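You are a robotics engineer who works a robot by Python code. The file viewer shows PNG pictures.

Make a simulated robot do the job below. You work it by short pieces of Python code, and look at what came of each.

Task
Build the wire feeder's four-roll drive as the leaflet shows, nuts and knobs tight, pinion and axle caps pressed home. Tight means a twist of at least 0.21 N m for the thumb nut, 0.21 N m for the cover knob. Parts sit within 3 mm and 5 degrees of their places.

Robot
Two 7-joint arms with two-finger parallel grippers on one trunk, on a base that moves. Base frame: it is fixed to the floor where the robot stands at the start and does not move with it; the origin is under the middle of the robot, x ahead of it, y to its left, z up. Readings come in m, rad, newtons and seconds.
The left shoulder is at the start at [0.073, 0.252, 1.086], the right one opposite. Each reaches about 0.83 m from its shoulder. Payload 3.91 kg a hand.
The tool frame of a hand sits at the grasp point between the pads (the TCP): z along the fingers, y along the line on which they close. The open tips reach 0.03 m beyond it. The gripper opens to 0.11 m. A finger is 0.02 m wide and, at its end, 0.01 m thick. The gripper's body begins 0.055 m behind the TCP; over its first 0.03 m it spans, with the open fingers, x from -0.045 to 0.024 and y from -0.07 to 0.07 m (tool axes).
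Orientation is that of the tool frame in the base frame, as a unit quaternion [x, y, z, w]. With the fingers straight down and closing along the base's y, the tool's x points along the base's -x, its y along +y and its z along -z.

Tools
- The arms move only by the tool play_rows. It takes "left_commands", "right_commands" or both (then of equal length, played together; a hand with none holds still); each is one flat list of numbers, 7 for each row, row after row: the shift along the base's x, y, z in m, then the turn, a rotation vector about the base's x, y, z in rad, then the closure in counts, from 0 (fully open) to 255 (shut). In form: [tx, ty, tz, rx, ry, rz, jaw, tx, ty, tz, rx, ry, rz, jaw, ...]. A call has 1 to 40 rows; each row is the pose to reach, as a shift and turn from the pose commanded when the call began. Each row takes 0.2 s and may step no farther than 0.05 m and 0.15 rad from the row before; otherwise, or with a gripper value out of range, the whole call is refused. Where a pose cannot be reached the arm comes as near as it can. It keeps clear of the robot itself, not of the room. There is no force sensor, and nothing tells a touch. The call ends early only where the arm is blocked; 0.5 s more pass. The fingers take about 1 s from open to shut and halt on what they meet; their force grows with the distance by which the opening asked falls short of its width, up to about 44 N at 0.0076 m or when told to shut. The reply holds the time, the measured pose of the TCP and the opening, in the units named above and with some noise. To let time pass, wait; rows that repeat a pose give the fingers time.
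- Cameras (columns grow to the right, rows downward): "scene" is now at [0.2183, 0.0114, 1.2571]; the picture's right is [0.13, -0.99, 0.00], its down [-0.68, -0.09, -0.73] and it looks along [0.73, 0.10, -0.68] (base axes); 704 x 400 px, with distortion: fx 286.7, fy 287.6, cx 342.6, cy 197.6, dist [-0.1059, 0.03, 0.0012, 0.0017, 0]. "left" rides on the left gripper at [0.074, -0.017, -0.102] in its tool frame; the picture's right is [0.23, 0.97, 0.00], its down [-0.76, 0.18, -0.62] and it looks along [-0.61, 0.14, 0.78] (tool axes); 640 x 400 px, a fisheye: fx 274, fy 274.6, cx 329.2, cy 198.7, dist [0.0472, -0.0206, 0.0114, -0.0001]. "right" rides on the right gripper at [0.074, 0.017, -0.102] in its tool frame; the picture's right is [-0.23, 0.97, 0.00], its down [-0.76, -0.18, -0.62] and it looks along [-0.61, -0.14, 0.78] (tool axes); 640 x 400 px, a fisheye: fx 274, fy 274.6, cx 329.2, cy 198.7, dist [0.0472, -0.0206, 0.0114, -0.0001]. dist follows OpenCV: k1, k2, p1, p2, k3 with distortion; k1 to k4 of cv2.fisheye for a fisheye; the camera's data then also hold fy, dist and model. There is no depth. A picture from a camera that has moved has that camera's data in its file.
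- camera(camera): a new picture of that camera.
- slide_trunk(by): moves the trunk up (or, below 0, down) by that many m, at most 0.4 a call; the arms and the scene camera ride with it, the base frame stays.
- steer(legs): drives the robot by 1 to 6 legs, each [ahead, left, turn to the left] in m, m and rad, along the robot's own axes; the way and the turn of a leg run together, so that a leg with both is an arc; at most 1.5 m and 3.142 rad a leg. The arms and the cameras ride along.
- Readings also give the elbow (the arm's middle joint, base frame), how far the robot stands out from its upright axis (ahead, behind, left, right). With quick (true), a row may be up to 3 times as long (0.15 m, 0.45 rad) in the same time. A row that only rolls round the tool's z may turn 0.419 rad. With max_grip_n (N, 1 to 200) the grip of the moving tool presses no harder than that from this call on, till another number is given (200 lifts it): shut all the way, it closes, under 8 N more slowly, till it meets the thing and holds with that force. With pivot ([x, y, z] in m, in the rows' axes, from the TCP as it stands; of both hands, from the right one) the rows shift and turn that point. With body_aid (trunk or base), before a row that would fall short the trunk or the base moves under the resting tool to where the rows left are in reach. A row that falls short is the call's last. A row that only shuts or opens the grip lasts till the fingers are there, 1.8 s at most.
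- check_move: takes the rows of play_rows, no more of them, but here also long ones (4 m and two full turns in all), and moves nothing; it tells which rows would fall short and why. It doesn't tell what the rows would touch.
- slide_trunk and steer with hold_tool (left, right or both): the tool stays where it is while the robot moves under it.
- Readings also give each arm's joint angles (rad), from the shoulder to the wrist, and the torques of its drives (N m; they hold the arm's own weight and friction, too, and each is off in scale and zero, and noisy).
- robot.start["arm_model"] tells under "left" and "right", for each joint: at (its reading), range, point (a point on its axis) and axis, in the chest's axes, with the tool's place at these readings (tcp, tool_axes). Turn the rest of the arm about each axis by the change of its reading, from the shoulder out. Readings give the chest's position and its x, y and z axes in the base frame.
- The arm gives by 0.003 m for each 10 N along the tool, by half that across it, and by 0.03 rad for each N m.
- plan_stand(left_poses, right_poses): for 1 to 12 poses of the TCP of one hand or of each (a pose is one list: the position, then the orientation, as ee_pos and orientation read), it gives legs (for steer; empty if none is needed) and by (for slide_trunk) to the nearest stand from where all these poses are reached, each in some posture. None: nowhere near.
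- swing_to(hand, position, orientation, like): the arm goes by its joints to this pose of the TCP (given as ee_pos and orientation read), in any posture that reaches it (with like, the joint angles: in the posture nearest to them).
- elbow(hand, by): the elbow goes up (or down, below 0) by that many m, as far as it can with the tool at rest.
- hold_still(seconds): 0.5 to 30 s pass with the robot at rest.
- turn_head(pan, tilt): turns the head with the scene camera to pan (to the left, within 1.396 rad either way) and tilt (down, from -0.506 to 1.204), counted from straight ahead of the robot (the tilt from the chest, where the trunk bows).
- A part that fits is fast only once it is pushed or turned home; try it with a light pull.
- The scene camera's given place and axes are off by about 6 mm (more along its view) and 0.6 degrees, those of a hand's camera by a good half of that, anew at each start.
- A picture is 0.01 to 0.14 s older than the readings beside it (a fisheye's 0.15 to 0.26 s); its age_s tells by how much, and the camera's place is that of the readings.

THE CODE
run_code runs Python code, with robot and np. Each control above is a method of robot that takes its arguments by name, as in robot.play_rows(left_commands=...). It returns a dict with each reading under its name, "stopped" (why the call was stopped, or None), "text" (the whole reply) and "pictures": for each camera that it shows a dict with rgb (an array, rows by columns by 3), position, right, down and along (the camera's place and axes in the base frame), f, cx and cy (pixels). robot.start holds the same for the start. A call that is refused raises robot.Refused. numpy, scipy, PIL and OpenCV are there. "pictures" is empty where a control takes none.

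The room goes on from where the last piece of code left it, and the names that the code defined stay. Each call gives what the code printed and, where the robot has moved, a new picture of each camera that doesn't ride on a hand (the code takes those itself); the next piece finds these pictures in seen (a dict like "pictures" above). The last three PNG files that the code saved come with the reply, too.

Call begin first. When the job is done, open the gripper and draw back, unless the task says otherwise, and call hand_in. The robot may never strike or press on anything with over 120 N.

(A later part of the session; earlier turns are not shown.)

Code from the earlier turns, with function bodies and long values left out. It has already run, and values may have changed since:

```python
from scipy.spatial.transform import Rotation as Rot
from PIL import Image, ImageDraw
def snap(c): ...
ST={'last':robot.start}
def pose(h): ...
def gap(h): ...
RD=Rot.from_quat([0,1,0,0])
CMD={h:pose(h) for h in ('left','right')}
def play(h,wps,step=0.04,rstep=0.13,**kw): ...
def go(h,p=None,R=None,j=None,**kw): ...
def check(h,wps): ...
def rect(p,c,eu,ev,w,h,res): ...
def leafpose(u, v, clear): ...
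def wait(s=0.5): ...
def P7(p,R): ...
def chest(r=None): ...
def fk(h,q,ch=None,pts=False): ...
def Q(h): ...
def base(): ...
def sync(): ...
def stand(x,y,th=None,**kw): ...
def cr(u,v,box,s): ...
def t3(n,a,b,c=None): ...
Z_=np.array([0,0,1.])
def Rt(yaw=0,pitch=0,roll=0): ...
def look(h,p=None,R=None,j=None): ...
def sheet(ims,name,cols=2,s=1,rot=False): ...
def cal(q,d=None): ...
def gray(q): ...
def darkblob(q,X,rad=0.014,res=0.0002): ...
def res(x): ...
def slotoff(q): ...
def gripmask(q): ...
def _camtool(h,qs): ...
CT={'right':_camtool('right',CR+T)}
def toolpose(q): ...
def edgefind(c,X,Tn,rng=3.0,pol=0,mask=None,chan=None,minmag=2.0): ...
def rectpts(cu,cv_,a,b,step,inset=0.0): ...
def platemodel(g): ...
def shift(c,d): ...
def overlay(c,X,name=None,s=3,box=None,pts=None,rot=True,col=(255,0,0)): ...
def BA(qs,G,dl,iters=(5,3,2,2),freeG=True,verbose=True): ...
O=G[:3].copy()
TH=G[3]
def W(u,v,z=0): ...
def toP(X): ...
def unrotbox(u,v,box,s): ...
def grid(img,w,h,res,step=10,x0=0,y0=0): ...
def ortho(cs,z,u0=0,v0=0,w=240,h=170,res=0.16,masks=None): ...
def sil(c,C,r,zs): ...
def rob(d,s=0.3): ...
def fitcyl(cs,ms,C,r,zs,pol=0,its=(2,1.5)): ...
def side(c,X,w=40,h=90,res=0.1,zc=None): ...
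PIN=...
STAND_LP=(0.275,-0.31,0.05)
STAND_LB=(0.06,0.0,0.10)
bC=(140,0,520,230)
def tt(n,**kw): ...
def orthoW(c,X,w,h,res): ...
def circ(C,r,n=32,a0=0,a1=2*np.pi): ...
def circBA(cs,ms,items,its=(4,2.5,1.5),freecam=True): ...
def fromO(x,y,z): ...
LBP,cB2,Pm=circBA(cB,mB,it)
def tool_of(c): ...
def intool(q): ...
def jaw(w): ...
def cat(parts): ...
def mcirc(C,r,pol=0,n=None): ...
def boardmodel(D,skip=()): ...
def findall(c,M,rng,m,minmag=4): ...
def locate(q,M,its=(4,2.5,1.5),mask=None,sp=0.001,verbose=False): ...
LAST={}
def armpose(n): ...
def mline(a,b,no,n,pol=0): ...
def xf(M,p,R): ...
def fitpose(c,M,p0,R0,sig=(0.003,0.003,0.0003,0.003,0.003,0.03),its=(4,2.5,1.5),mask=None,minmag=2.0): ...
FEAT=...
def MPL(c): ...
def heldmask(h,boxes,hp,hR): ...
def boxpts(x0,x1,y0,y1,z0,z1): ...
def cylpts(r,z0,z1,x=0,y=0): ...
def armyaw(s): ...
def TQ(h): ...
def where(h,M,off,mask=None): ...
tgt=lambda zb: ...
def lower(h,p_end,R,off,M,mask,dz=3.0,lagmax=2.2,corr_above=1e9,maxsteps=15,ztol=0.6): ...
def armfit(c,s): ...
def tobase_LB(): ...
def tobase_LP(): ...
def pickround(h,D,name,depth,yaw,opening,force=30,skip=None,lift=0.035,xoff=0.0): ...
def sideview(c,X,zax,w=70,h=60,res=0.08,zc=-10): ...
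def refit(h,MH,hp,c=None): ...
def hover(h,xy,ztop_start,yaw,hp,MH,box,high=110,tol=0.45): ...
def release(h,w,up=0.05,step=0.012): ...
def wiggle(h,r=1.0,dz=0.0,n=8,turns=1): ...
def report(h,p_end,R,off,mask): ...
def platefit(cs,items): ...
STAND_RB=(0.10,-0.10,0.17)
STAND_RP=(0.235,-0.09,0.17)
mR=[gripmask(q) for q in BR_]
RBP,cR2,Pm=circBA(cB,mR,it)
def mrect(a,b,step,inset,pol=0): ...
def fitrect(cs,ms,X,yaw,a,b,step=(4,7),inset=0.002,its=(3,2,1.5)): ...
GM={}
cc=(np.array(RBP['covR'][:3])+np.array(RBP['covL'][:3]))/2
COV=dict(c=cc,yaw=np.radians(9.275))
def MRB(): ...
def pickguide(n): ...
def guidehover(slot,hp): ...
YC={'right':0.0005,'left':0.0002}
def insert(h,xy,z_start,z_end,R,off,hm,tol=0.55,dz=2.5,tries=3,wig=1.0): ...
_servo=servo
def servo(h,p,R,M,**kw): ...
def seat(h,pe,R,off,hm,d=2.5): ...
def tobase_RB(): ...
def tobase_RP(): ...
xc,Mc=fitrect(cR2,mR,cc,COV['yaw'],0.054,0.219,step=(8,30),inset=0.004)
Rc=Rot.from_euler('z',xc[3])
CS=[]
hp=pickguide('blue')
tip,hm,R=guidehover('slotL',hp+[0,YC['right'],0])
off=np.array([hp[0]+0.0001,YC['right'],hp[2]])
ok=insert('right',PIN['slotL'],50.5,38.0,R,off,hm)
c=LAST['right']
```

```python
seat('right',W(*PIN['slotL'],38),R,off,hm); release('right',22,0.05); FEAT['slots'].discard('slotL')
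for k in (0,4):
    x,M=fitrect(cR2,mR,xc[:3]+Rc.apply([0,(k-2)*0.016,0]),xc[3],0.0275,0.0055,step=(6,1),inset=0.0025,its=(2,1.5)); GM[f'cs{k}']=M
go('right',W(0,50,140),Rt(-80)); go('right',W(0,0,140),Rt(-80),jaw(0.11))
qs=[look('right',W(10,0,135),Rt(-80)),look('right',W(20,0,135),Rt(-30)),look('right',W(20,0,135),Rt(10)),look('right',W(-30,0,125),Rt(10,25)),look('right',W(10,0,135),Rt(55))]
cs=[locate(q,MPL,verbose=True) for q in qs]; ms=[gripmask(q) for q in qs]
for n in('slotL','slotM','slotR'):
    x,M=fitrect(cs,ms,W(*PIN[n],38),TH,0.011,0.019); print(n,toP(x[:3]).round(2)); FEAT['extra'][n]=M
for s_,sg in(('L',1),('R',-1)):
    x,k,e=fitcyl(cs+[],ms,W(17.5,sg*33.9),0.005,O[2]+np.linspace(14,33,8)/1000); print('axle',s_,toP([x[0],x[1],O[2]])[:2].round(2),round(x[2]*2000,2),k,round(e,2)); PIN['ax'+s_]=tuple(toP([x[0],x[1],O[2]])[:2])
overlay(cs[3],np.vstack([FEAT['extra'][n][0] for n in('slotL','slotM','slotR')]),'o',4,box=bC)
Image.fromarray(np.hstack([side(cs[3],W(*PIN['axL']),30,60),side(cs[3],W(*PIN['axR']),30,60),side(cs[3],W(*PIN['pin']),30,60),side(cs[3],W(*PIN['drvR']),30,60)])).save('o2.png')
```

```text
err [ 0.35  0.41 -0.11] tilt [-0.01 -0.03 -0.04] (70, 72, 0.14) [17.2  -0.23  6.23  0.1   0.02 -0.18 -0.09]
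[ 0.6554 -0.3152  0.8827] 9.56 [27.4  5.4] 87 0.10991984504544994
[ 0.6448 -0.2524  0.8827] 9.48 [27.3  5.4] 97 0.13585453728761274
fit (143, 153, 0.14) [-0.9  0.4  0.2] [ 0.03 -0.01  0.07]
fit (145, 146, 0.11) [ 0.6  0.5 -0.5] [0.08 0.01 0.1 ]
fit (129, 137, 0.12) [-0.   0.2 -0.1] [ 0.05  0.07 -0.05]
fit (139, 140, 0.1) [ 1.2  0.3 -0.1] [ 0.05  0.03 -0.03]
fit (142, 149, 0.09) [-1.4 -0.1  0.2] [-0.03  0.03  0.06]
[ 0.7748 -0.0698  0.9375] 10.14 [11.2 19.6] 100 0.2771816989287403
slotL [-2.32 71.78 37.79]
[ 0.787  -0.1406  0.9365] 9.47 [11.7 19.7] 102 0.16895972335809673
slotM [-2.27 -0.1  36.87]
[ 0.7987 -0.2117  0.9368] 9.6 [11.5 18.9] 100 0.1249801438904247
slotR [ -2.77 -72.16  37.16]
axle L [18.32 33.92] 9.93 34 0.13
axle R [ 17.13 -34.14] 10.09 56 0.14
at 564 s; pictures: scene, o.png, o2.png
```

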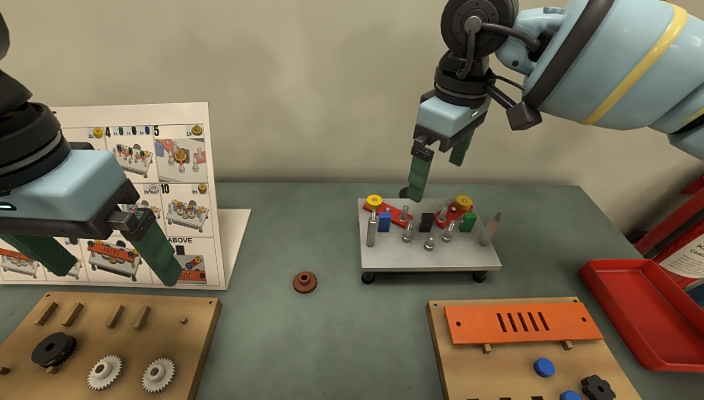

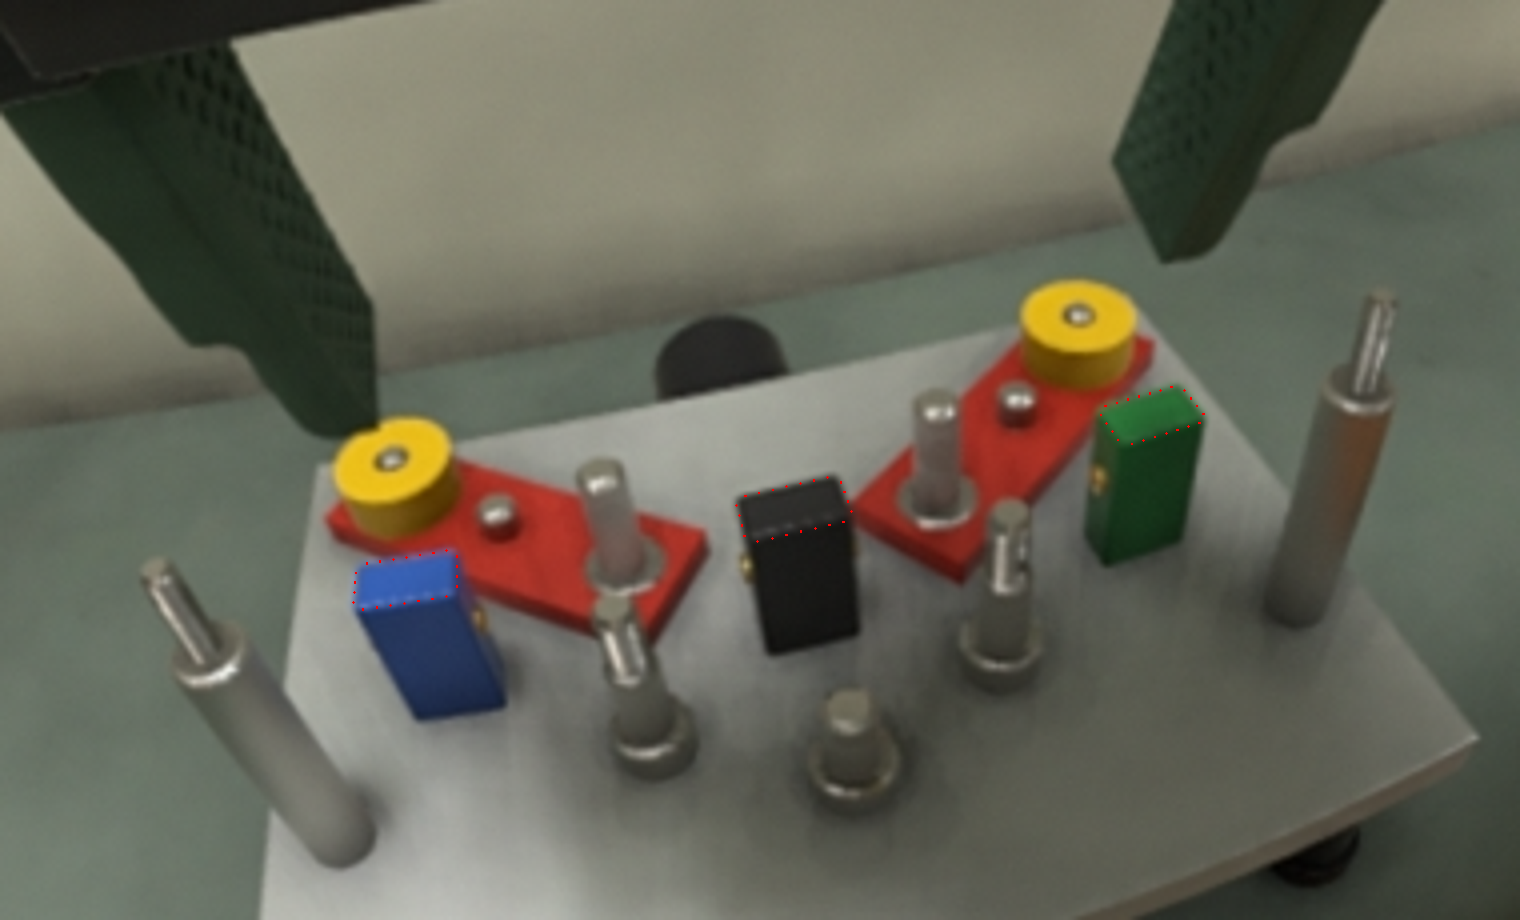

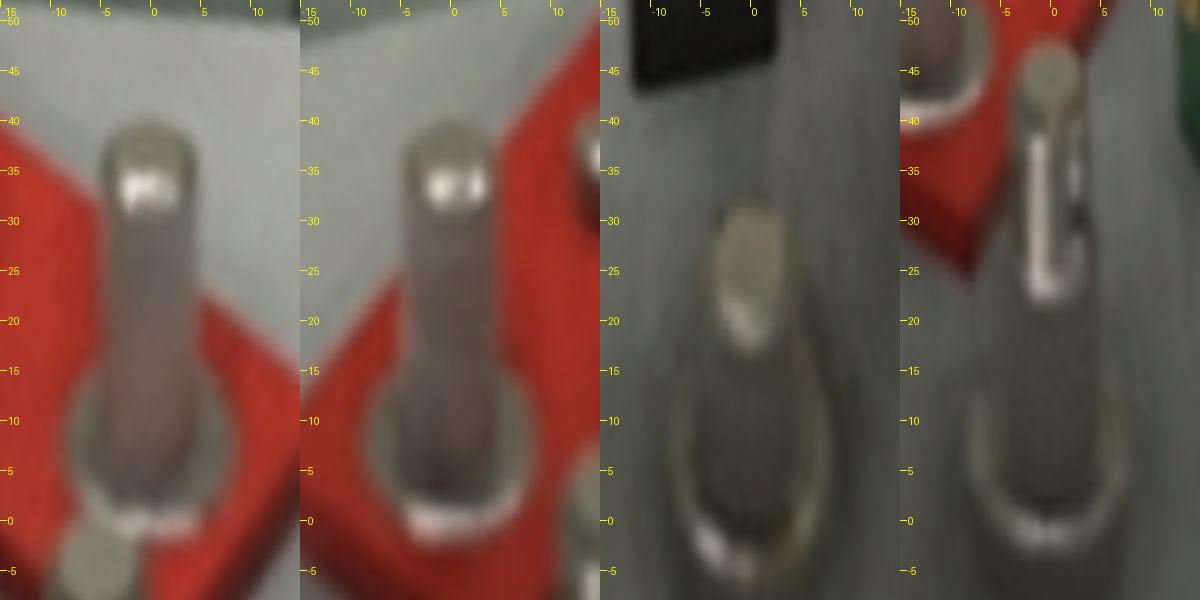

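```python
for n in('slotL','slotM','slotR'): FEAT['extra'].pop(n)
def parkright():
    b=base(); Rb=Rot.from_euler('z',b[2]); go('right',[*CMD['right'][0][:2],max(CMD['right'][0][2],1.06)]); go('right',Rb.apply([0.36,-0.22,1.07])+[b[0],b[1],0],Rt(np.degrees(b[2])))
def parkleft():
    b=base(); Rb=Rot.from_euler('z',b[2]); go('left',[*CMD['left'][0][:2],max(CMD['left'][0][2],1.06)]); go('left',Rb.apply([0.36,0.22,1.07])+[b[0],b[1],0],Rt(np.degrees(b[2])))
parkright(); stand(*STAND_LB); LAST['leftbias']=0
hp,MH=pickround('left',LBP,'pinion',11.5,10,32,35)
go('left',[0.46,0.28,1.02])
Rs=Rot.from_euler('z',5,degrees=True)*Rot.from_euler('x',-85,degrees=True)*RD
def showleft(hp,zc=-10,a=-45,w=70,h=60):
    go('left',[0.44,0.06,1.14],Rs*Rot.from_euler('z',a,degrees=True)); wait()
    s_=snap('scene'); tp,tR=pose('left'); X=tp+tR.apply(hp)
    return sideview(s_,X,-tR.apply([0,0,1]),w,h,0.08,zc)
Image.fromarray(showleft(hp)).save('o.png')
```

```text
base [0.0596 0.0012 0.101 ]
 servo [-0.63 -0.82 -1.42] [-0.13 -0.33  0.18] (212, 212, 0.12)
 servo [-0.62 -0.81  0.72] [-0.14 -0.35  0.17] (200, 202, 0.12)
 servo [ 0.98 -0.64  0.71] [-0.12 -0.35  0.17] (199, 202, 0.12)
 servo [0.99 1.3  1.29] [-0.11 -0.31  0.21] (178, 181, 0.17)
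 servo [-0.46 -0.04 -0.41] [-0.11 -0.26  0.19] (185, 190, 0.17)
gap 0.0186
fit (170, 171, 0.15) [-1.3  0.2 -0.4] [ 0.04 -0.02  0.01]
top in tool [ 0.3651  0.0315 18.8498]
gap 0.0186
  pose fit [ 0.1   0.17 18.96] [0. 0. 0.] 28 32 0.16
view angle 1.7336859224023373
at 585 s; pictures: scene, held.png, o.png
```

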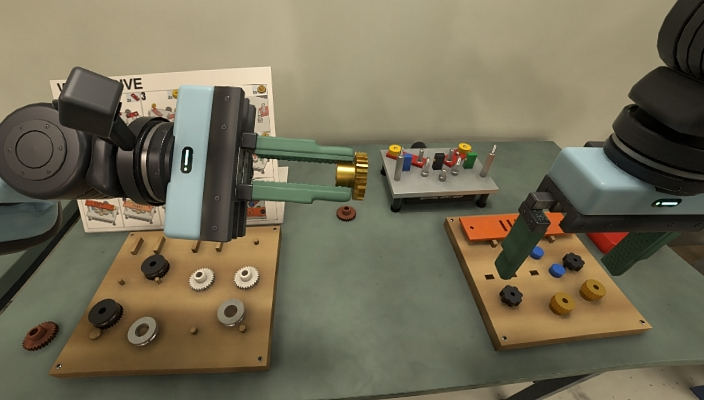

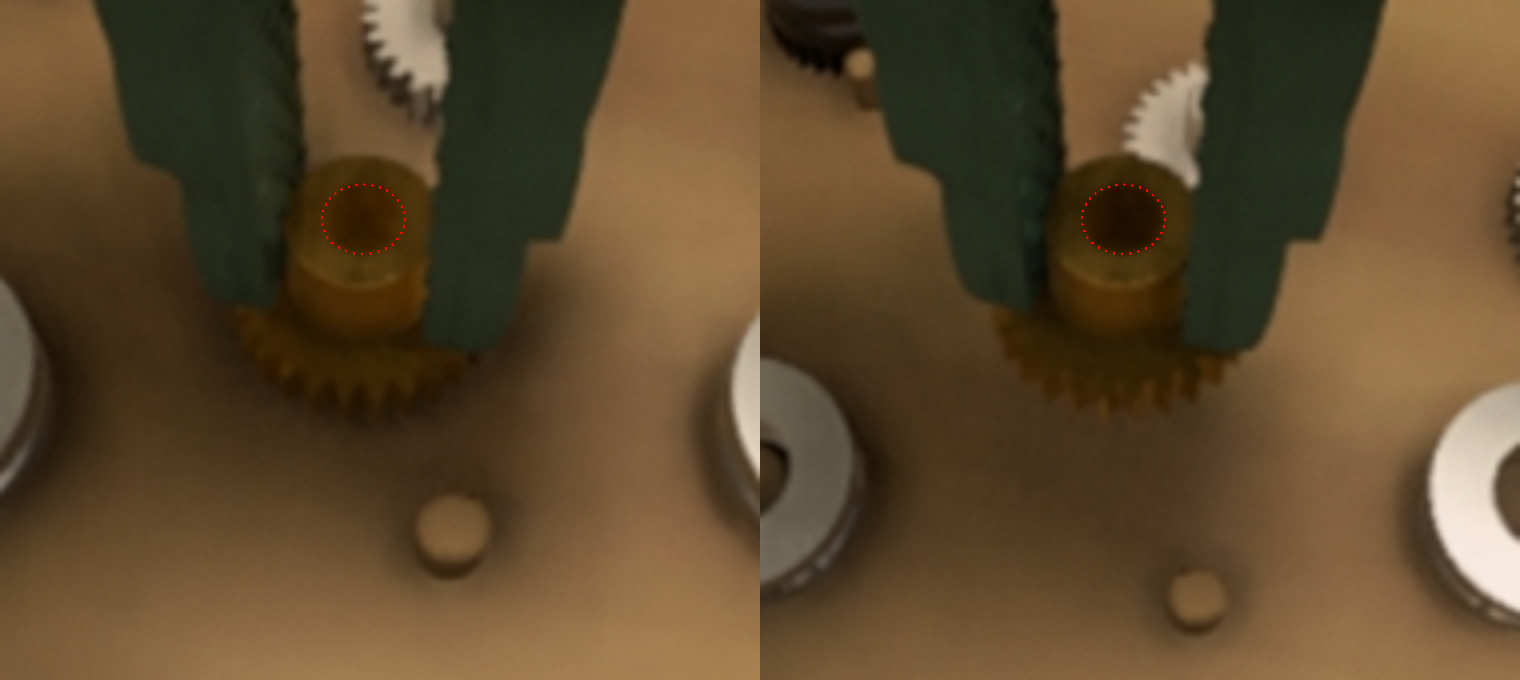

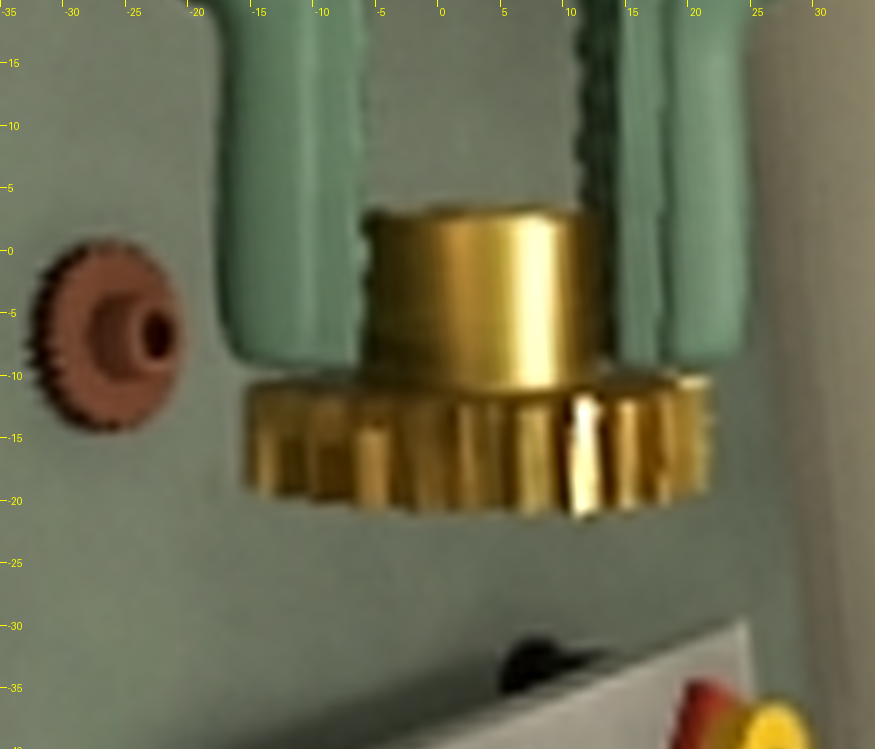

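```python
go('left',[0.46,0.22,1.06],Rt(0)); stand(*STAND_LP); LAST['leftbias']=0
FEAT['pins'].pop('pin')
PB=[cylpts(10,-14,0),cylpts(19.5,-22,-13)]
hp,hm,R=hover('left',PIN['pin'],25+22+2.5,10,hp,MH,PB,tol=0.6)
pe=W(*PIN['pin'],30)
ok=lower('left',pe,R,hp,MPL,hm,dz=2.5,lagmax=2.5)
c=LAST['left']; refit('left',MH,hp,c); overlay(c,c['pts'],'o',3)
```

```text
base [ 0.2752 -0.3128  0.039 ]
 servo [-0.12 -3.26 -0.62] [ 0.3   0.05 -0.  ] (74, 77, 0.08)
 servo [-0.34  0.13  0.54] [0.37 0.   0.04] (71, 75, 0.09)
  pose fit [-0.07  0.19 19.07] [0. 0. 0.] 30 32 0.16
 servo [-0.57  0.29  1.16] [0.38 0.03 0.05] (67, 68, 0.08)
 servo [-0.67  0.26  0.29] [0.36 0.04 0.03] (66, 67, 0.07)
 servo [ 0.4  -0.83 -0.42] [0.44 0.03 0.11] (66, 68, 0.08)
 servo [ 0.22  0.21 -0.14] [0.37 0.06 0.06] (68, 70, 0.08)
 down: err [-0.11 -1.27 17.04] lag 0.2 tilt [-0.35 -0.08 -0.03] (63, 65, 0.09) [17.67 -0.85  7.5  -1.11 -0.19  0.09 -0.08]
 down: err [ 0.51 -0.5  16.17] lag 1.8 tilt [-0.2   0.03  0.01] (62, 63, 0.07) [16.32 -1.87  6.67 -1.09 -0.38  0.59 -0.02]
 down: err [ 0.17 -0.44 12.8 ] lag 1.0 tilt [ 0.04 -0.13  0.05] (57, 59, 0.07) [16.53 -2.42  7.82 -0.25  0.24  0.54 -0.02]
 down: err [ 0.24 -0.42 10.54] lag 1.2 tilt [-0.01  0.05  0.04] (56, 58, 0.07) [17.04 -2.68  7.62 -0.94 -0.01  0.64  0.01]
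 down: err [ 0.22 -0.24  7.44] lag 0.6 tilt [-0.22 -0.02 -0.04] (56, 58, 0.1) [17.81 -1.1   7.35 -0.91 -0.16  0.03 -0.02]
 down: err [ 0.2  -0.29  5.21] lag 0.9 tilt [-0.22  0.02  0.01] (55, 56, 0.07) [17.89 -0.98  7.47 -1.03 -0.16  0.06 -0.01]
 down: err [ 0.22 -0.26  2.9 ] lag 1.1 tilt [-0.2  -0.07  0.02] (54, 55, 0.08) [17.68 -0.95  7.5  -1.16 -0.22  0.04 -0.05]
 down: err [ 0.11 -0.18  0.44] lag 1.1 tilt [-0.2  -0.12  0.01] (55, 56, 0.09) [16.62 -1.04  6.99 -0.41  0.3  -0.02  0.01]
  pose fit [-0.19  0.21 19.21] [ 0.  0. -0.] 31 32 0.2
at 608 s; pictures: scene, o.png
```

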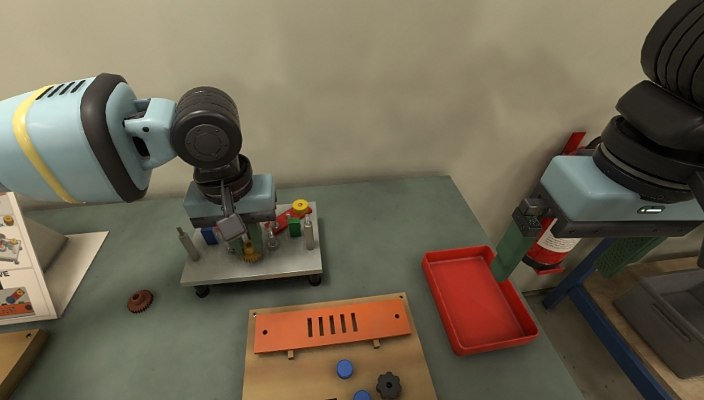

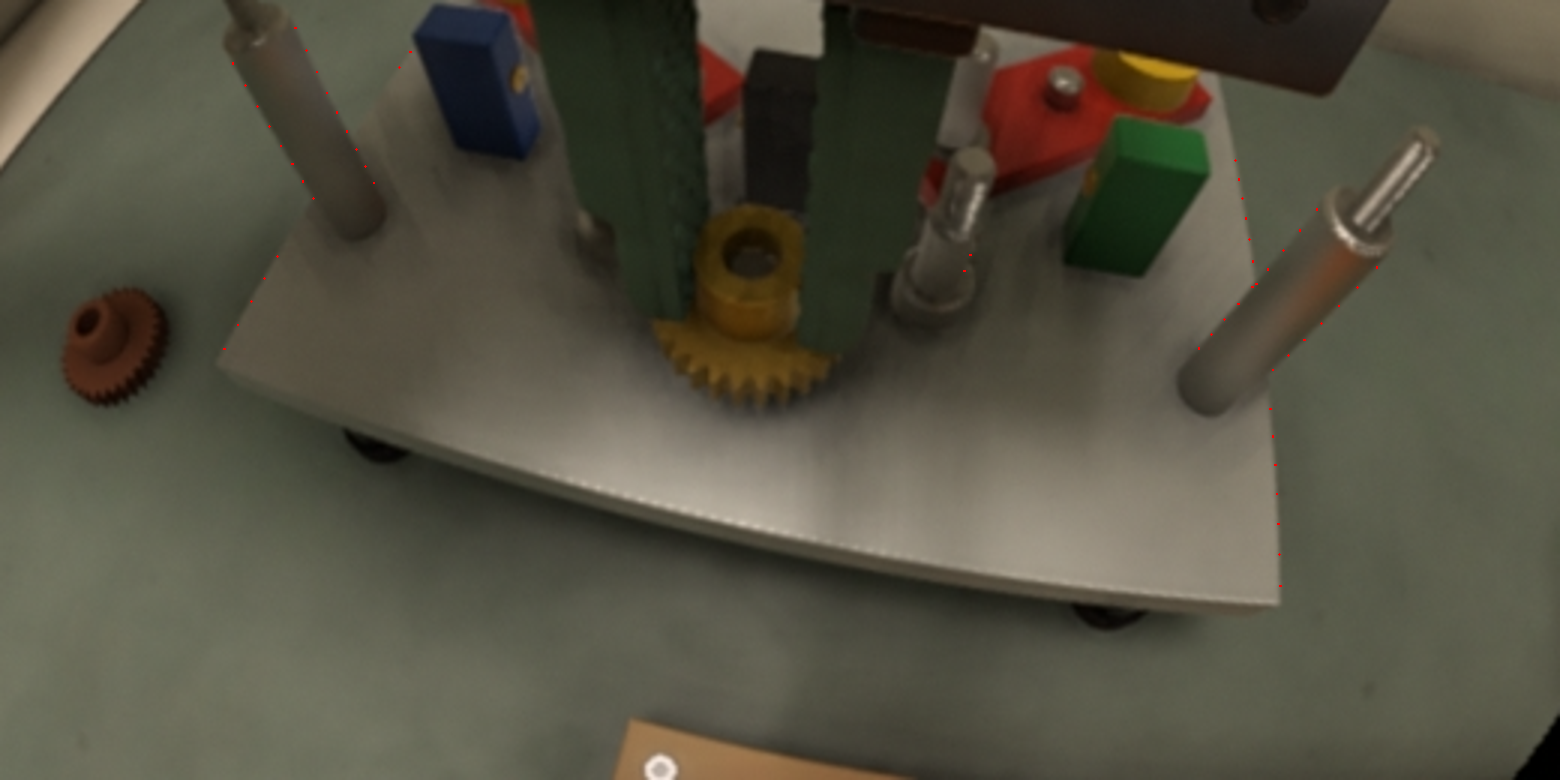

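```python
def tqavg(h,n=3):
    t=[]
    for i in range(n): wait(0.5); t.append(TQ(h))
    return np.mean(t,0)
def wrench(h,dt):
    p,R,P,A=fk(h,Q(h),pts=True); J=np.array([np.r_[np.cross(A[i],p-P[i]),A[i]] for i in range(7)])
    w=np.array([0.3,0.3,0.2,0.2,0.08,0.08,0.03])
    return -np.linalg.lstsq(np.vstack([J/w[:,None],np.diag([0,0,0,2,2,0])]),np.r_[dt/w,np.zeros(6)],rcond=None)[0]  # on the hand
def press(h,pe,R,off,hm,MH,t0,n=7,d=2.0):
    for i in range(n):
        go(h,CMD[h][0]-Z_*d/1000); X,tR,c=where(h,MPL,off,hm)
        print(f' push {d*(i+1):.0f}: err',((X-pe)*1000).round(2),'tilt',np.degrees((tR*R.inv()).as_rotvec()).round(2),'F',wrench(h,TQ(h)-t0).round(1),gap(h))
        if MH is not None: fitpose(intool(c),MH,off,RD,sig=(0.0002,0.0003,0.003,0.001,0.001,0.001),its=(2.5,1.5))
t0=np.array([17.8,-1.0,7.45,-1.05,-0.18,0.05,-0.03])
press('left',pe,R,hp,hm,MH,t0,n=7)
c=LAST['left']; overlay(c,c['pts'],'o',3)
```

```text
push 2: err [ 0.41 -0.05  0.5 ] tilt [-0.08 -0.06  0.14] F [ 0.5  2.2  6.4  0.2 -0.   0.1] 0.0183
  pose fit [-0.25  0.22 19.36] [-0.    0.01  0.  ] 32 32 0.22
 push 4: err [ 0.38 -0.04  0.48] tilt [-0.11 -0.2   0.2 ] F [ 2.3  3.1 10.4  0.1  0.1  0. ] 0.0183
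  pose fit [-0.25  0.19 19.2 ] [0.   0.01 0.  ] 32 32 0.13
 push 6: err [ 0.36 -0.01  0.46] tilt [-0.14 -0.2   0.23] F [ 2.1  3.6 13.5  0.1  0.2  0.1] 0.0183
  pose fit [-0.27  0.2  19.26] [ 0.    0.01 -0.  ] 30 32 0.14
 push 8: err [ 0.34 -0.03  0.44] tilt [-0.05 -0.46  0.32] F [ 3.8  5.1 18.   0.4  0.1  0.1] 0.0183
  pose fit [-0.31  0.22 19.33] [ 0.    0.01 -0.  ] 29 31 0.26
 push 10: err [ 0.31 -0.    0.42] tilt [-0.11 -0.58  0.35] F [ 3.   4.9 21.   0.2  0.   0.1] 0.0183
  pose fit [-0.33  0.2  19.21] [ 0.    0.01 -0.  ] 29 31 0.26
 push 12: err [ 0.32 -0.08  0.32] tilt [-0.06 -0.67  0.41] F [ 2.2  4.9 23.7  0.2 -0.1  0.1] 0.0183
  pose fit [-0.31  0.2  19.01] [ 0.    0.01 -0.  ] 29 32 0.23
 push 14: err [ 0.11 -0.12 -1.19] tilt [ 0.01 -0.59  0.41] F [ 2.9  5.4 25.2  0.2  0.2  0.1] 0.0183
  pose fit [-0.4   0.24 17.3 ] [ 0.    0.01 -0.  ] 30 32 0.26
at 614 s; pictures: scene, o.png
```

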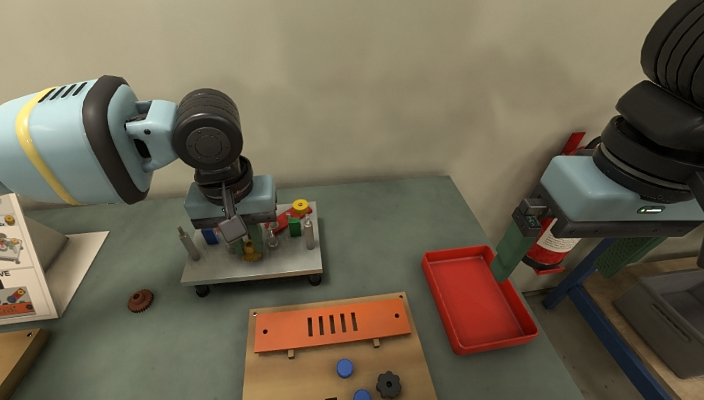

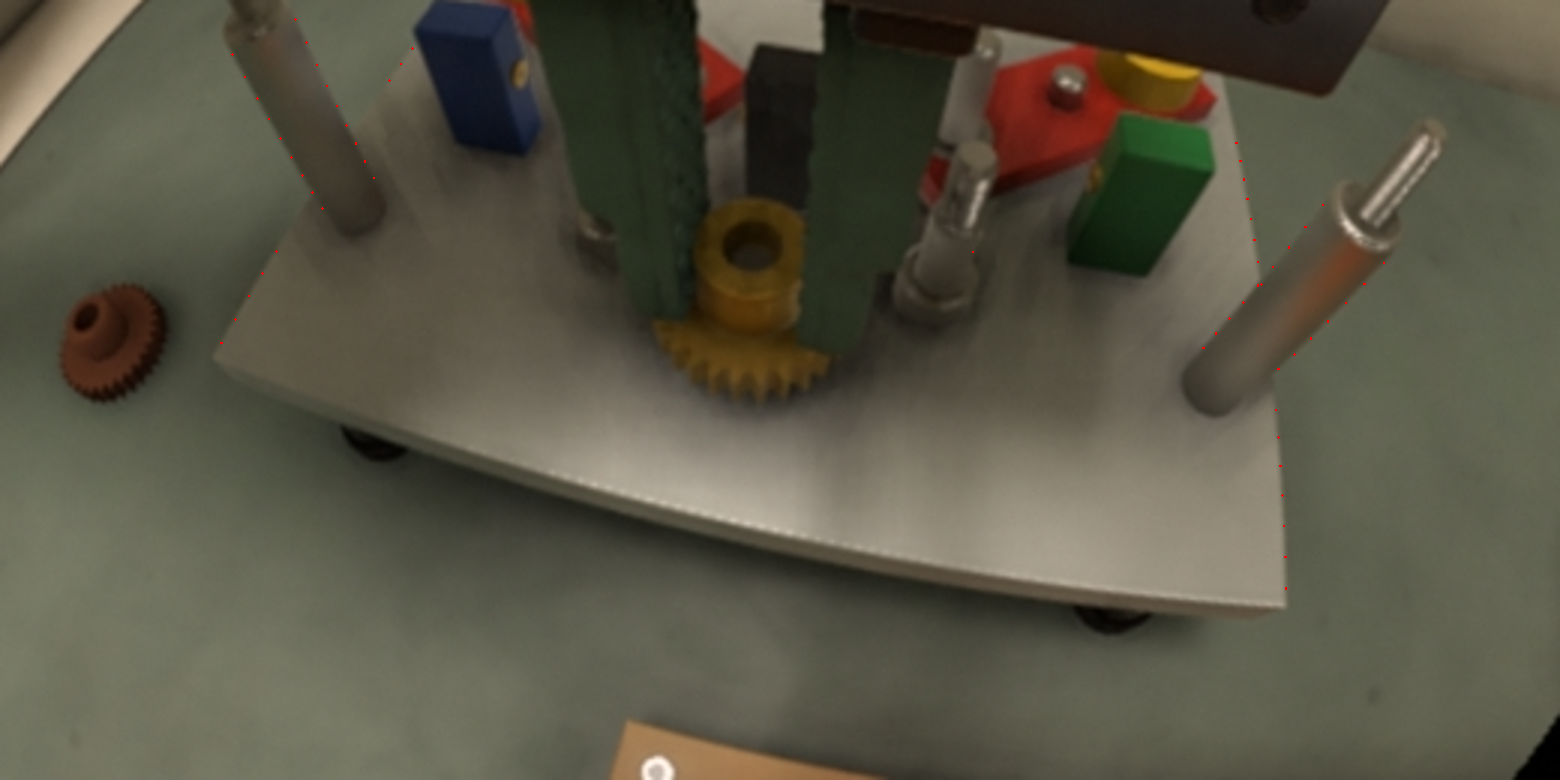

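```python
hp2=np.array([-0.0003,0.0002,0.0173]); zc0=CMD['left'][0][2]+0.014
press('left',pe,R,hp2,hm,MH,t0,n=5)
print(ST['last']['chest position'],base())
```

```text
push 2: err [ 0.32 -0.08  0.56] tilt [ 0.   -0.59  0.4 ] F [ 0.3  6.2 29.6  0.2  0.2  0.1] 0.0183
  pose fit [-0.61  0.26 17.63] [ 0.    0.01 -0.  ] 31 32 0.27
 push 4: err [ 0.3  -0.1   0.55] tilt [ 0.05 -0.6   0.4 ] F [-1.2  8.8 33.5  0.3 -0.   0.2] 0.0183
  pose fit [-0.57  0.25 17.49] [ 0.    0.01 -0.  ] 30 32 0.27
 push 6: err [ 0.32 -0.13  0.53] tilt [ 0.06 -0.62  0.42] F [-0.3  9.7 37.6  0.3  0.3  0.1] 0.0183
  pose fit [-0.59  0.29 17.59] [0.   0.01 0.  ] 29 32 0.25
 push 8: err [ 0.31 -0.13  0.55] tilt [ 0.01 -0.64  0.42] F [-1.   8.9 43.   0.   0.1  0.1] 0.0183
  pose fit [-0.62  0.26 17.58] [ 0.    0.01 -0.  ] 31 32 0.26
 push 10: err [ 0.3  -0.1   0.56] tilt [ 0.   -0.66  0.42] F [-0.3  8.5 46.1  0.3  0.4  0.2] 0.0183
  pose fit [-0.59  0.29 17.53] [0.   0.01 0.  ] 30 32 0.23
[0.3225, -0.309, 1.1271] [ 0.2752 -0.3126  0.039 ]
at 618 s; pictures: scene
```

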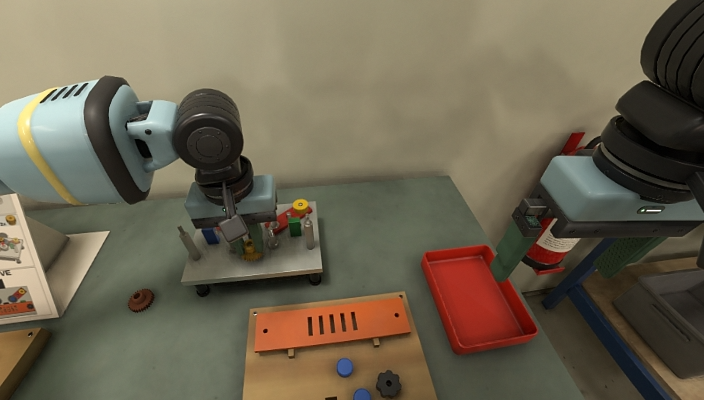

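```python
go('left',CMD['left'][0]+Z_*0.022,step=0.006)
for i in range(4):
    X,tR,c=where('left',MPL,hp2,hm); print('err',((X-pe)*1000).round(2),'F',wrench('left',TQ('left')-t0).round(1))
    fitpose(intool(c),MH,hp2,RD,sig=(0.0002,0.0003,0.003,0.001,0.001,0.001),its=(2.5,1.5))
    if (X-pe)[2]>0.002 or i==3: break
    go('left',CMD['left'][0]+Z_*0.002)
```

```text
err [0.35 0.03 0.53] F [-4.1  2.5  2.9 -0.1 -0.3  0.2]
  pose fit [-0.58  0.29 17.61] [ 0.    0.01 -0.  ] 30 32 0.24
err [0.36 0.05 0.53] F [-0.5  3.3 -2.5 -0.1  0.   0.1]
  pose fit [-0.54  0.29 17.58] [ 0.    0.01 -0.  ] 30 32 0.19
err [ 0.49 -0.35  4.87] F [-1.1  3.1 -0.4  0.   0.1  0. ]
  pose fit [-0.54  0.26 17.57] [0.   0.01 0.  ] 28 32 0.21
at 622 s; pictures: scene
```

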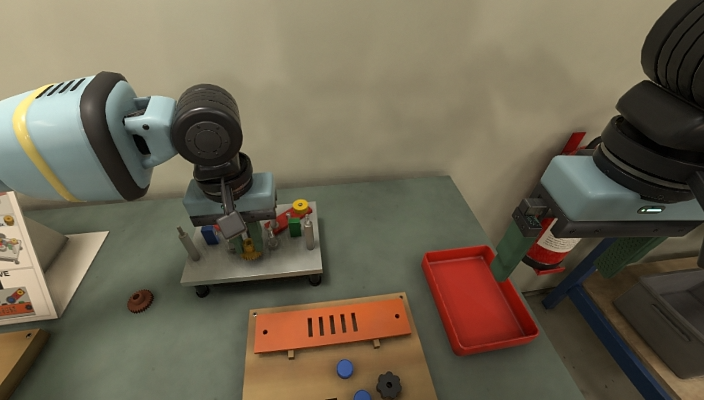

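```python
t0=tqavg('left',4); print(t0)
zc=CMD['left'][0][2]
for i in range(10):
    go('left',CMD['left'][0]-Z_*0.001); X,tR,c=where('left',MPL,hp2,hm); t=(TQ('left')+tqavg('left',2)*2)/3
    print(round((CMD['left'][0][2]-zc)*1000,1),'err',((X-pe)*1000).round(2),'F',wrench('left',t-t0).round(1))
```

```text
[17.78   -1.9375  8.405  -0.9775 -0.1975  0.7575 -0.0375]
-1.0 err [ 0.47 -0.18  2.82] F [ 1.3 -3.7  0.4  0.1  0.1 -0. ]
-2.0 err [ 0.53 -0.14  1.23] F [ 1.2 -2.9  0.2 -0.1 -0.  -0. ]
-3.0 err [ 0.6  -0.13  0.97] F [ 2.  -3.2  0.5 -0.1  0.1 -0.1]
-4.0 err [ 0.63 -0.15  0.45] F [ 1.8 -2.7  2.1 -0.1  0.1 -0. ]
-5.0 err [ 0.62 -0.21  0.39] F [ 1.8 -2.   6.1 -0.2  0.2 -0. ]
-6.0 err [ 0.58 -0.17  0.39] F [ 0.5 -1.8  7.9 -0.2 -0.1 -0. ]
-7.0 err [ 0.59 -0.24  0.43] F [ 1.  -2.5  7.9  0.   0.   0. ]
-8.0 err [ 0.57 -0.24  0.43] F [ 0.9 -0.1 10.3  0.1  0.1 -0. ]
-9.0 err [ 0.55 -0.2   0.4 ] F [ 0.8 -1.4 11.9 -0.   0.  -0. ]
-10.0 err [ 0.49 -0.24  0.4 ] F [ 2.8  0.7 13.6  0.   0.  -0. ]
at 643 s; pictures: scene
```

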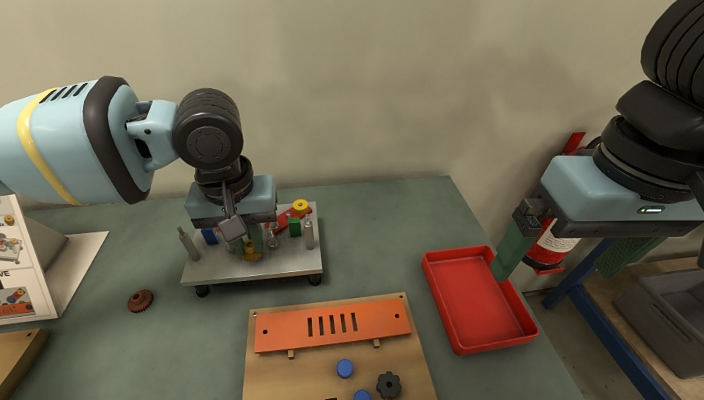

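```python
go('left',CMD['left'][0]+Z_*0.005,step=0.003)
for i in range(9):
    go('left',CMD['left'][0]+Z_*0.001); X,tR,c=where('left',MPL,hp2,hm); t=(TQ('left')+tqavg('left',2)*2)/3
    print(round((CMD['left'][0][2]-zc)*1000,1),'err',((X-pe)*1000).round(2),'F',wrench('left',t-t0).round(1))
    if (X-pe)[2]>0.002: break
```

```text
-4.0 err [ 0.56 -0.28  0.4 ] F [ 0.9  0.3  3.9 -0.1 -0.  -0. ]
-3.0 err [ 0.54 -0.3   0.44] F [ 1.   0.5  2.2 -0.2 -0.  -0. ]
-2.0 err [ 0.43 -0.32  0.46] F [ 1.8 -0.7 -0.5  0.   0.1 -0. ]
-1.0 err [ 0.41 -0.21  2.26] F [ 1.1 -2.6  0.2 -0.1 -0.  -0. ]
at 651 s; pictures: scene
```

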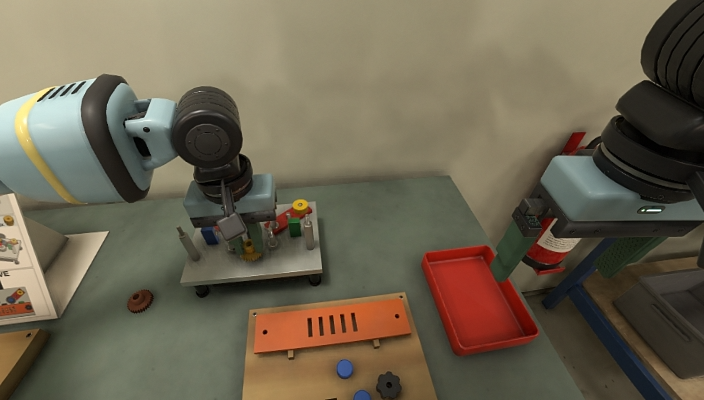

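```python
go('left',CMD['left'][0]-Z_*0.003); release('left',27,0.05)
go('left',W(-60,20,140),Rt(10),jaw(0.11))
def campose(h,C,R): return np.array(C)-R.apply(CT[h][0])
Rv=Rt(-5,74); pv=campose('left',W(-160,50,13),Rv); print(pv,toP(pv))
w=[(W(-110,50,150),Rt(0,35)),(pv+[-0.02,0,0.06],Rv),(pv,Rv)]
print(check('left',w))
```

```text
[ 0.7412 -0.1112  0.9561] [-42.4882  36.6947  56.4698]
left hand would fall short: row 4, 5, 6, 7 (row 4: joint 4 at its end (1 is at the shoulder); short by 0.017 m and 0.244 rad; the last pose is in reach with the trunk moved by 0.05 m; with body_aid the robot looks for a place from which the rows are in reach)
at 655 s; pictures: scene
```

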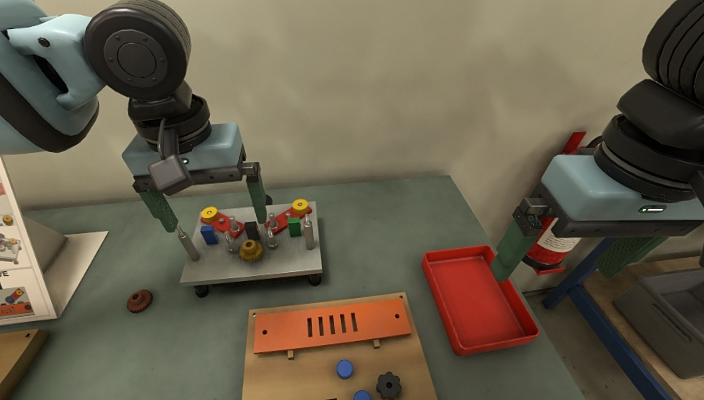

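```python
go('left',W(-110,40,150),Rt(5))
stand(0.12,-0.28,0.05)
Rv=Rt(-8,74); pv=campose('left',W(-205,65,13),Rv); print(pv,toP(pv))
w=[(W(-130,45,150),Rt(0,35)),(pv+[-0.01,0,0.06],Rv),(pv,Rv)]
a=check('left',w); print(a)
if a.startswith('every'):
    play('left',w[:2]); print(Q('left'),ST['last']['left_elbow'])
```

```text
base [ 0.1274 -0.2774  0.053 ]
[ 0.6945 -0.1102  0.9561] [-88.3456  45.5628  56.4698]
every row is in reach
[ 2.084  0.792 -1.791  2.222  0.126 -1.213  1.655] [0.4207, 0.206, 1.1189]
at 660 s; pictures: scene
```

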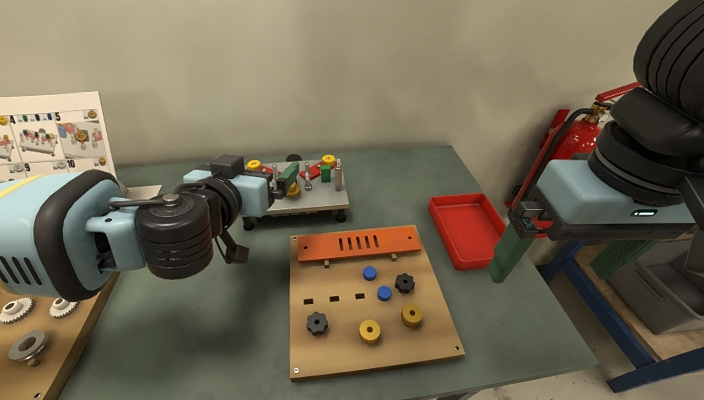

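```python
q=look('left',pv,Rv); qs=[q]+[snap('left') for i in range(3)]
q['rgb']=np.mean([x['rgb'] for x in qs],0).astype(np.uint8)
def MSIDE(c):
    parts=[]
    for n,(r,z0,z1) in FEAT['pins'].items():
        a=sil(c,W(*PIN[n]),r/1000,O[2]+np.linspace(z0,z1,8)/1000); parts.append((*a,np.zeros(len(a[0]),int)))
    parts.append(mline(W(-77.3,-105),W(-77.3,105),Z_,40)); 
    return cat(parts)
c=locate(q,MSIDE,verbose=True); print(toP(c['position']))
overlay(c,c['pts'],'o',4,box=(140,0,520,200))
Image.fromarray(side(c,W(*PIN['pin']),110,56,0.075,zc=18)).save('o2.png')
```

```text
fit (93, 95, 0.1) [ 1.6 -0.5  0.5] [-0.1  -0.03 -0.06]
[-201.5203   64.32     11.6161]
at 662 s; pictures: scene, o.png, o2.png
```

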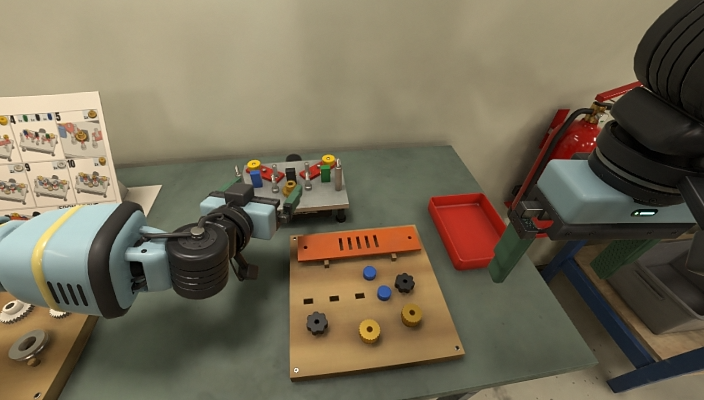

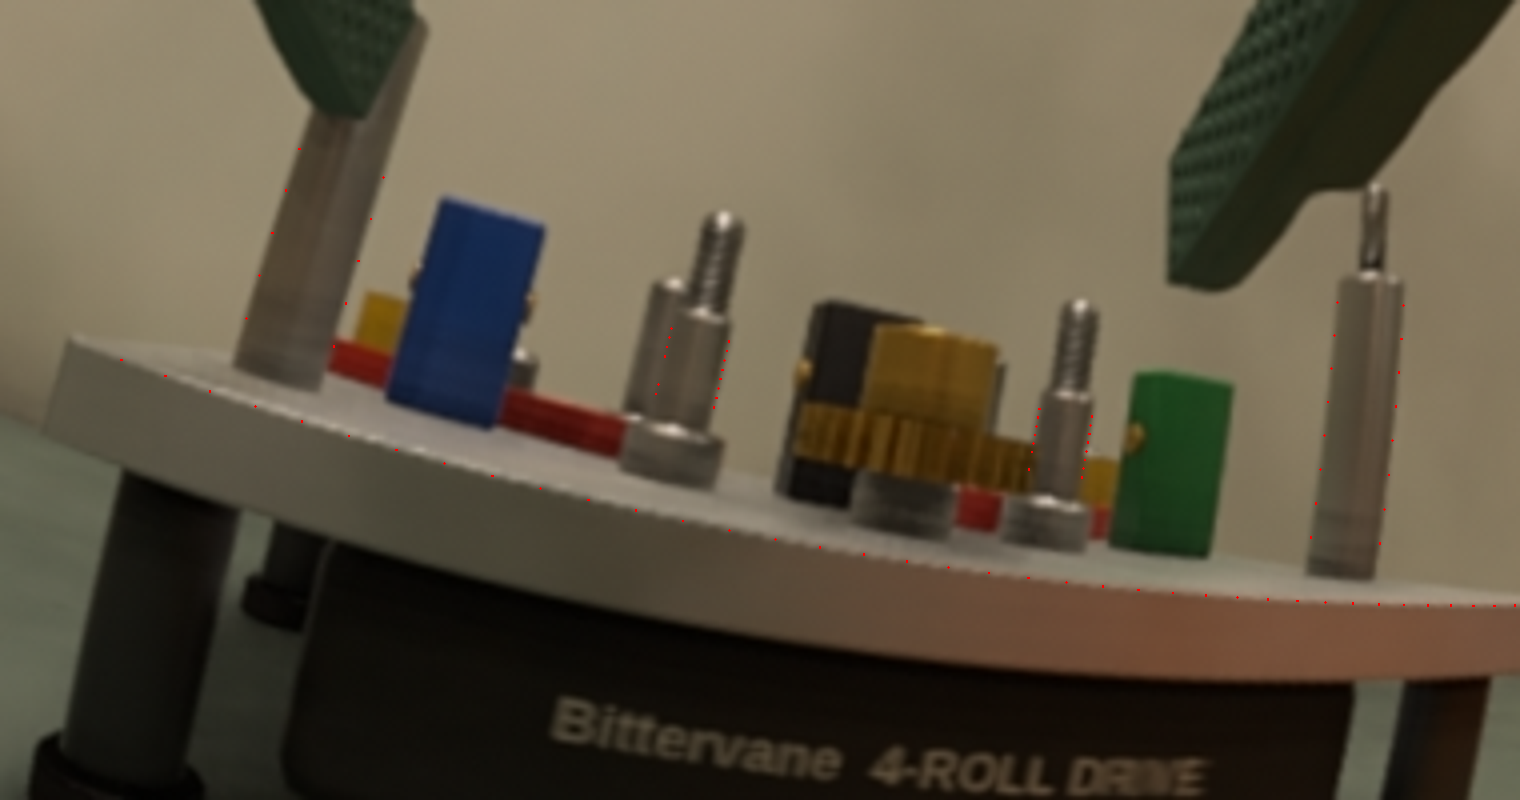

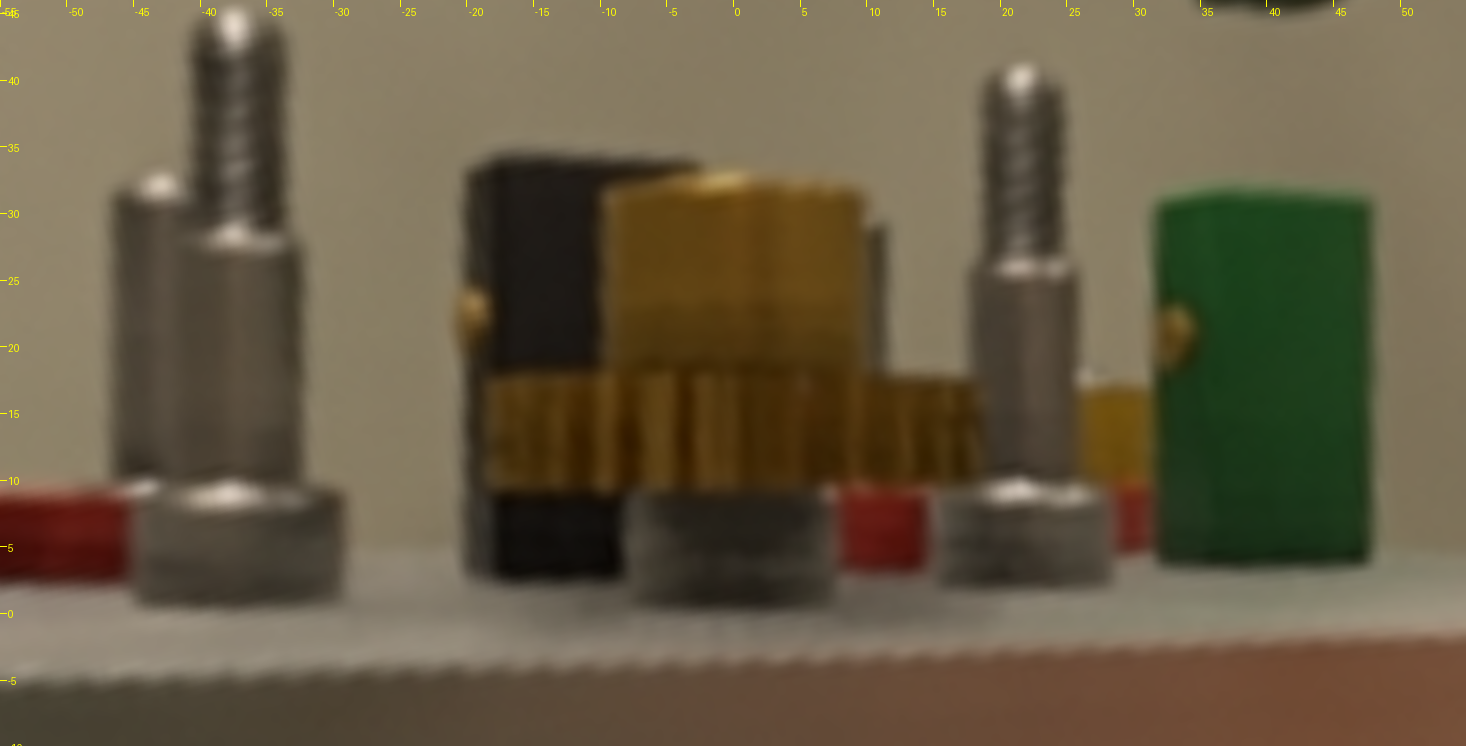

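```python
go('left',pv+[-0.01,0,0.07],Rv); go('left',W(-130,45,150),Rt(0,35)); go('left',W(-140,45,160),Rt(5))
stand(*STAND_LP); LAST['leftbias']=0
R=Rt(10); hp=np.array([0,0.0002,0.0182]); 
go('left',W(*PIN['pin'],120),R,jaw(0.029))
pe=W(*PIN['pin'],30.5)
servo('left',pe+Z_*0.025,R,MPL,mask=hm,off=hp,tol=0.7,n=2,step=0.02)
servo('left',pe,R,MPL,mask=hm,off=hp,tol=0.5,n=3,step=0.01)
t0=tqavg('left',4); zc=CMD['left'][0][2]
go('left',j=255,max_grip_n=35); print(gap('left'))
def trace(h,dz,pe,off,hm,t0,zc,MH=None):
    go(h,CMD[h][0]+Z_*dz/1000,step=0.004); X,tR,c=where(h,MPL,off,hm); t=(TQ(h)+tqavg(h,1))/2; F=wrench(h,t-t0)
    s=''
    if MH is not None:
        import io,contextlib
        with contextlib.redirect_stdout(io.StringIO()): p,_=fitpose(intool(c),MH,off,RD,sig=(0.0002,0.0003,0.003,0.001,0.001,0.001),its=(2.5,1.5))
        s='part z %.2f'%((X-pe)[2]*1000-(p[2]-off[2])*1000)
    print(round((CMD[h][0][2]-zc)*1000,1),'hand',((X-pe)*1000).round(2),s,'F',F.round(1)); return X,F
for dz in (0,-4,-4,-4,-4,-4,-4,-3): trace('left',dz,pe,hp,hm,t0,zc,MH)
```

```text
base [ 0.2717 -0.3108  0.056 ]
 servo [ 0.1   0.3  -1.49] [-0.07 -0.07 -0.16] (66, 67, 0.07)
 servo [ 0.16  0.23 -0.44] [-0.07 -0.03 -0.13] (68, 69, 0.07)
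 servo [-0.31  0.49  0.69] [-0.1  -0.03 -0.15] (52, 53, 0.06)
 servo [-0.19 -0.5  -0.41] [-0.02 -0.04 -0.09] (55, 55, 0.08)
 servo [-0.24 -0.56  0.6 ] [-0.08 -0.01 -0.11] (52, 53, 0.1)
 servo [ 0.76  0.47 -0.4 ] [-0.04 -0.06 -0.1 ] (54, 55, 0.07)
0.0184
0.0 hand [-0.73 -0.22  0.43] part z 1.22 F [ 0.8 -0.5 -0.1  0.1  0.1 -0. ]
-4.0 hand [-0.75 -0.17  0.45] part z 1.28 F [-1.1  1.9 10.7 -0.  -0.   0. ]
-8.0 hand [-0.69 -0.35  0.41] part z 1.22 F [-1.2  4.3 17.4  0.1  0.2  0.1]
-12.0 hand [-0.71 -0.27 -0.05] part z 1.17 F [-4.3  6.1 24.7  0.  -0.2  0.1]
-16.0 hand [-0.64 -0.24 -0.87] part z 1.09 F [-3.2  6.6 32.8  0.1  0.2  0.1]
-20.0 hand [-0.66 -0.26 -0.92] part z 1.00 F [-2.5  7.6 40.2  0.2 -0.   0.1]
-24.0 hand [-0.7  -0.19 -0.91] part z 1.11 F [-2.   6.6 50.2  0.2  0.2  0.1]
-27.0 hand [-0.7  -0.19 -0.9 ] part z 1.11 F [-2.1  7.8 53.7  0.1  0.3  0.1]
at 692 s; pictures: scene
```

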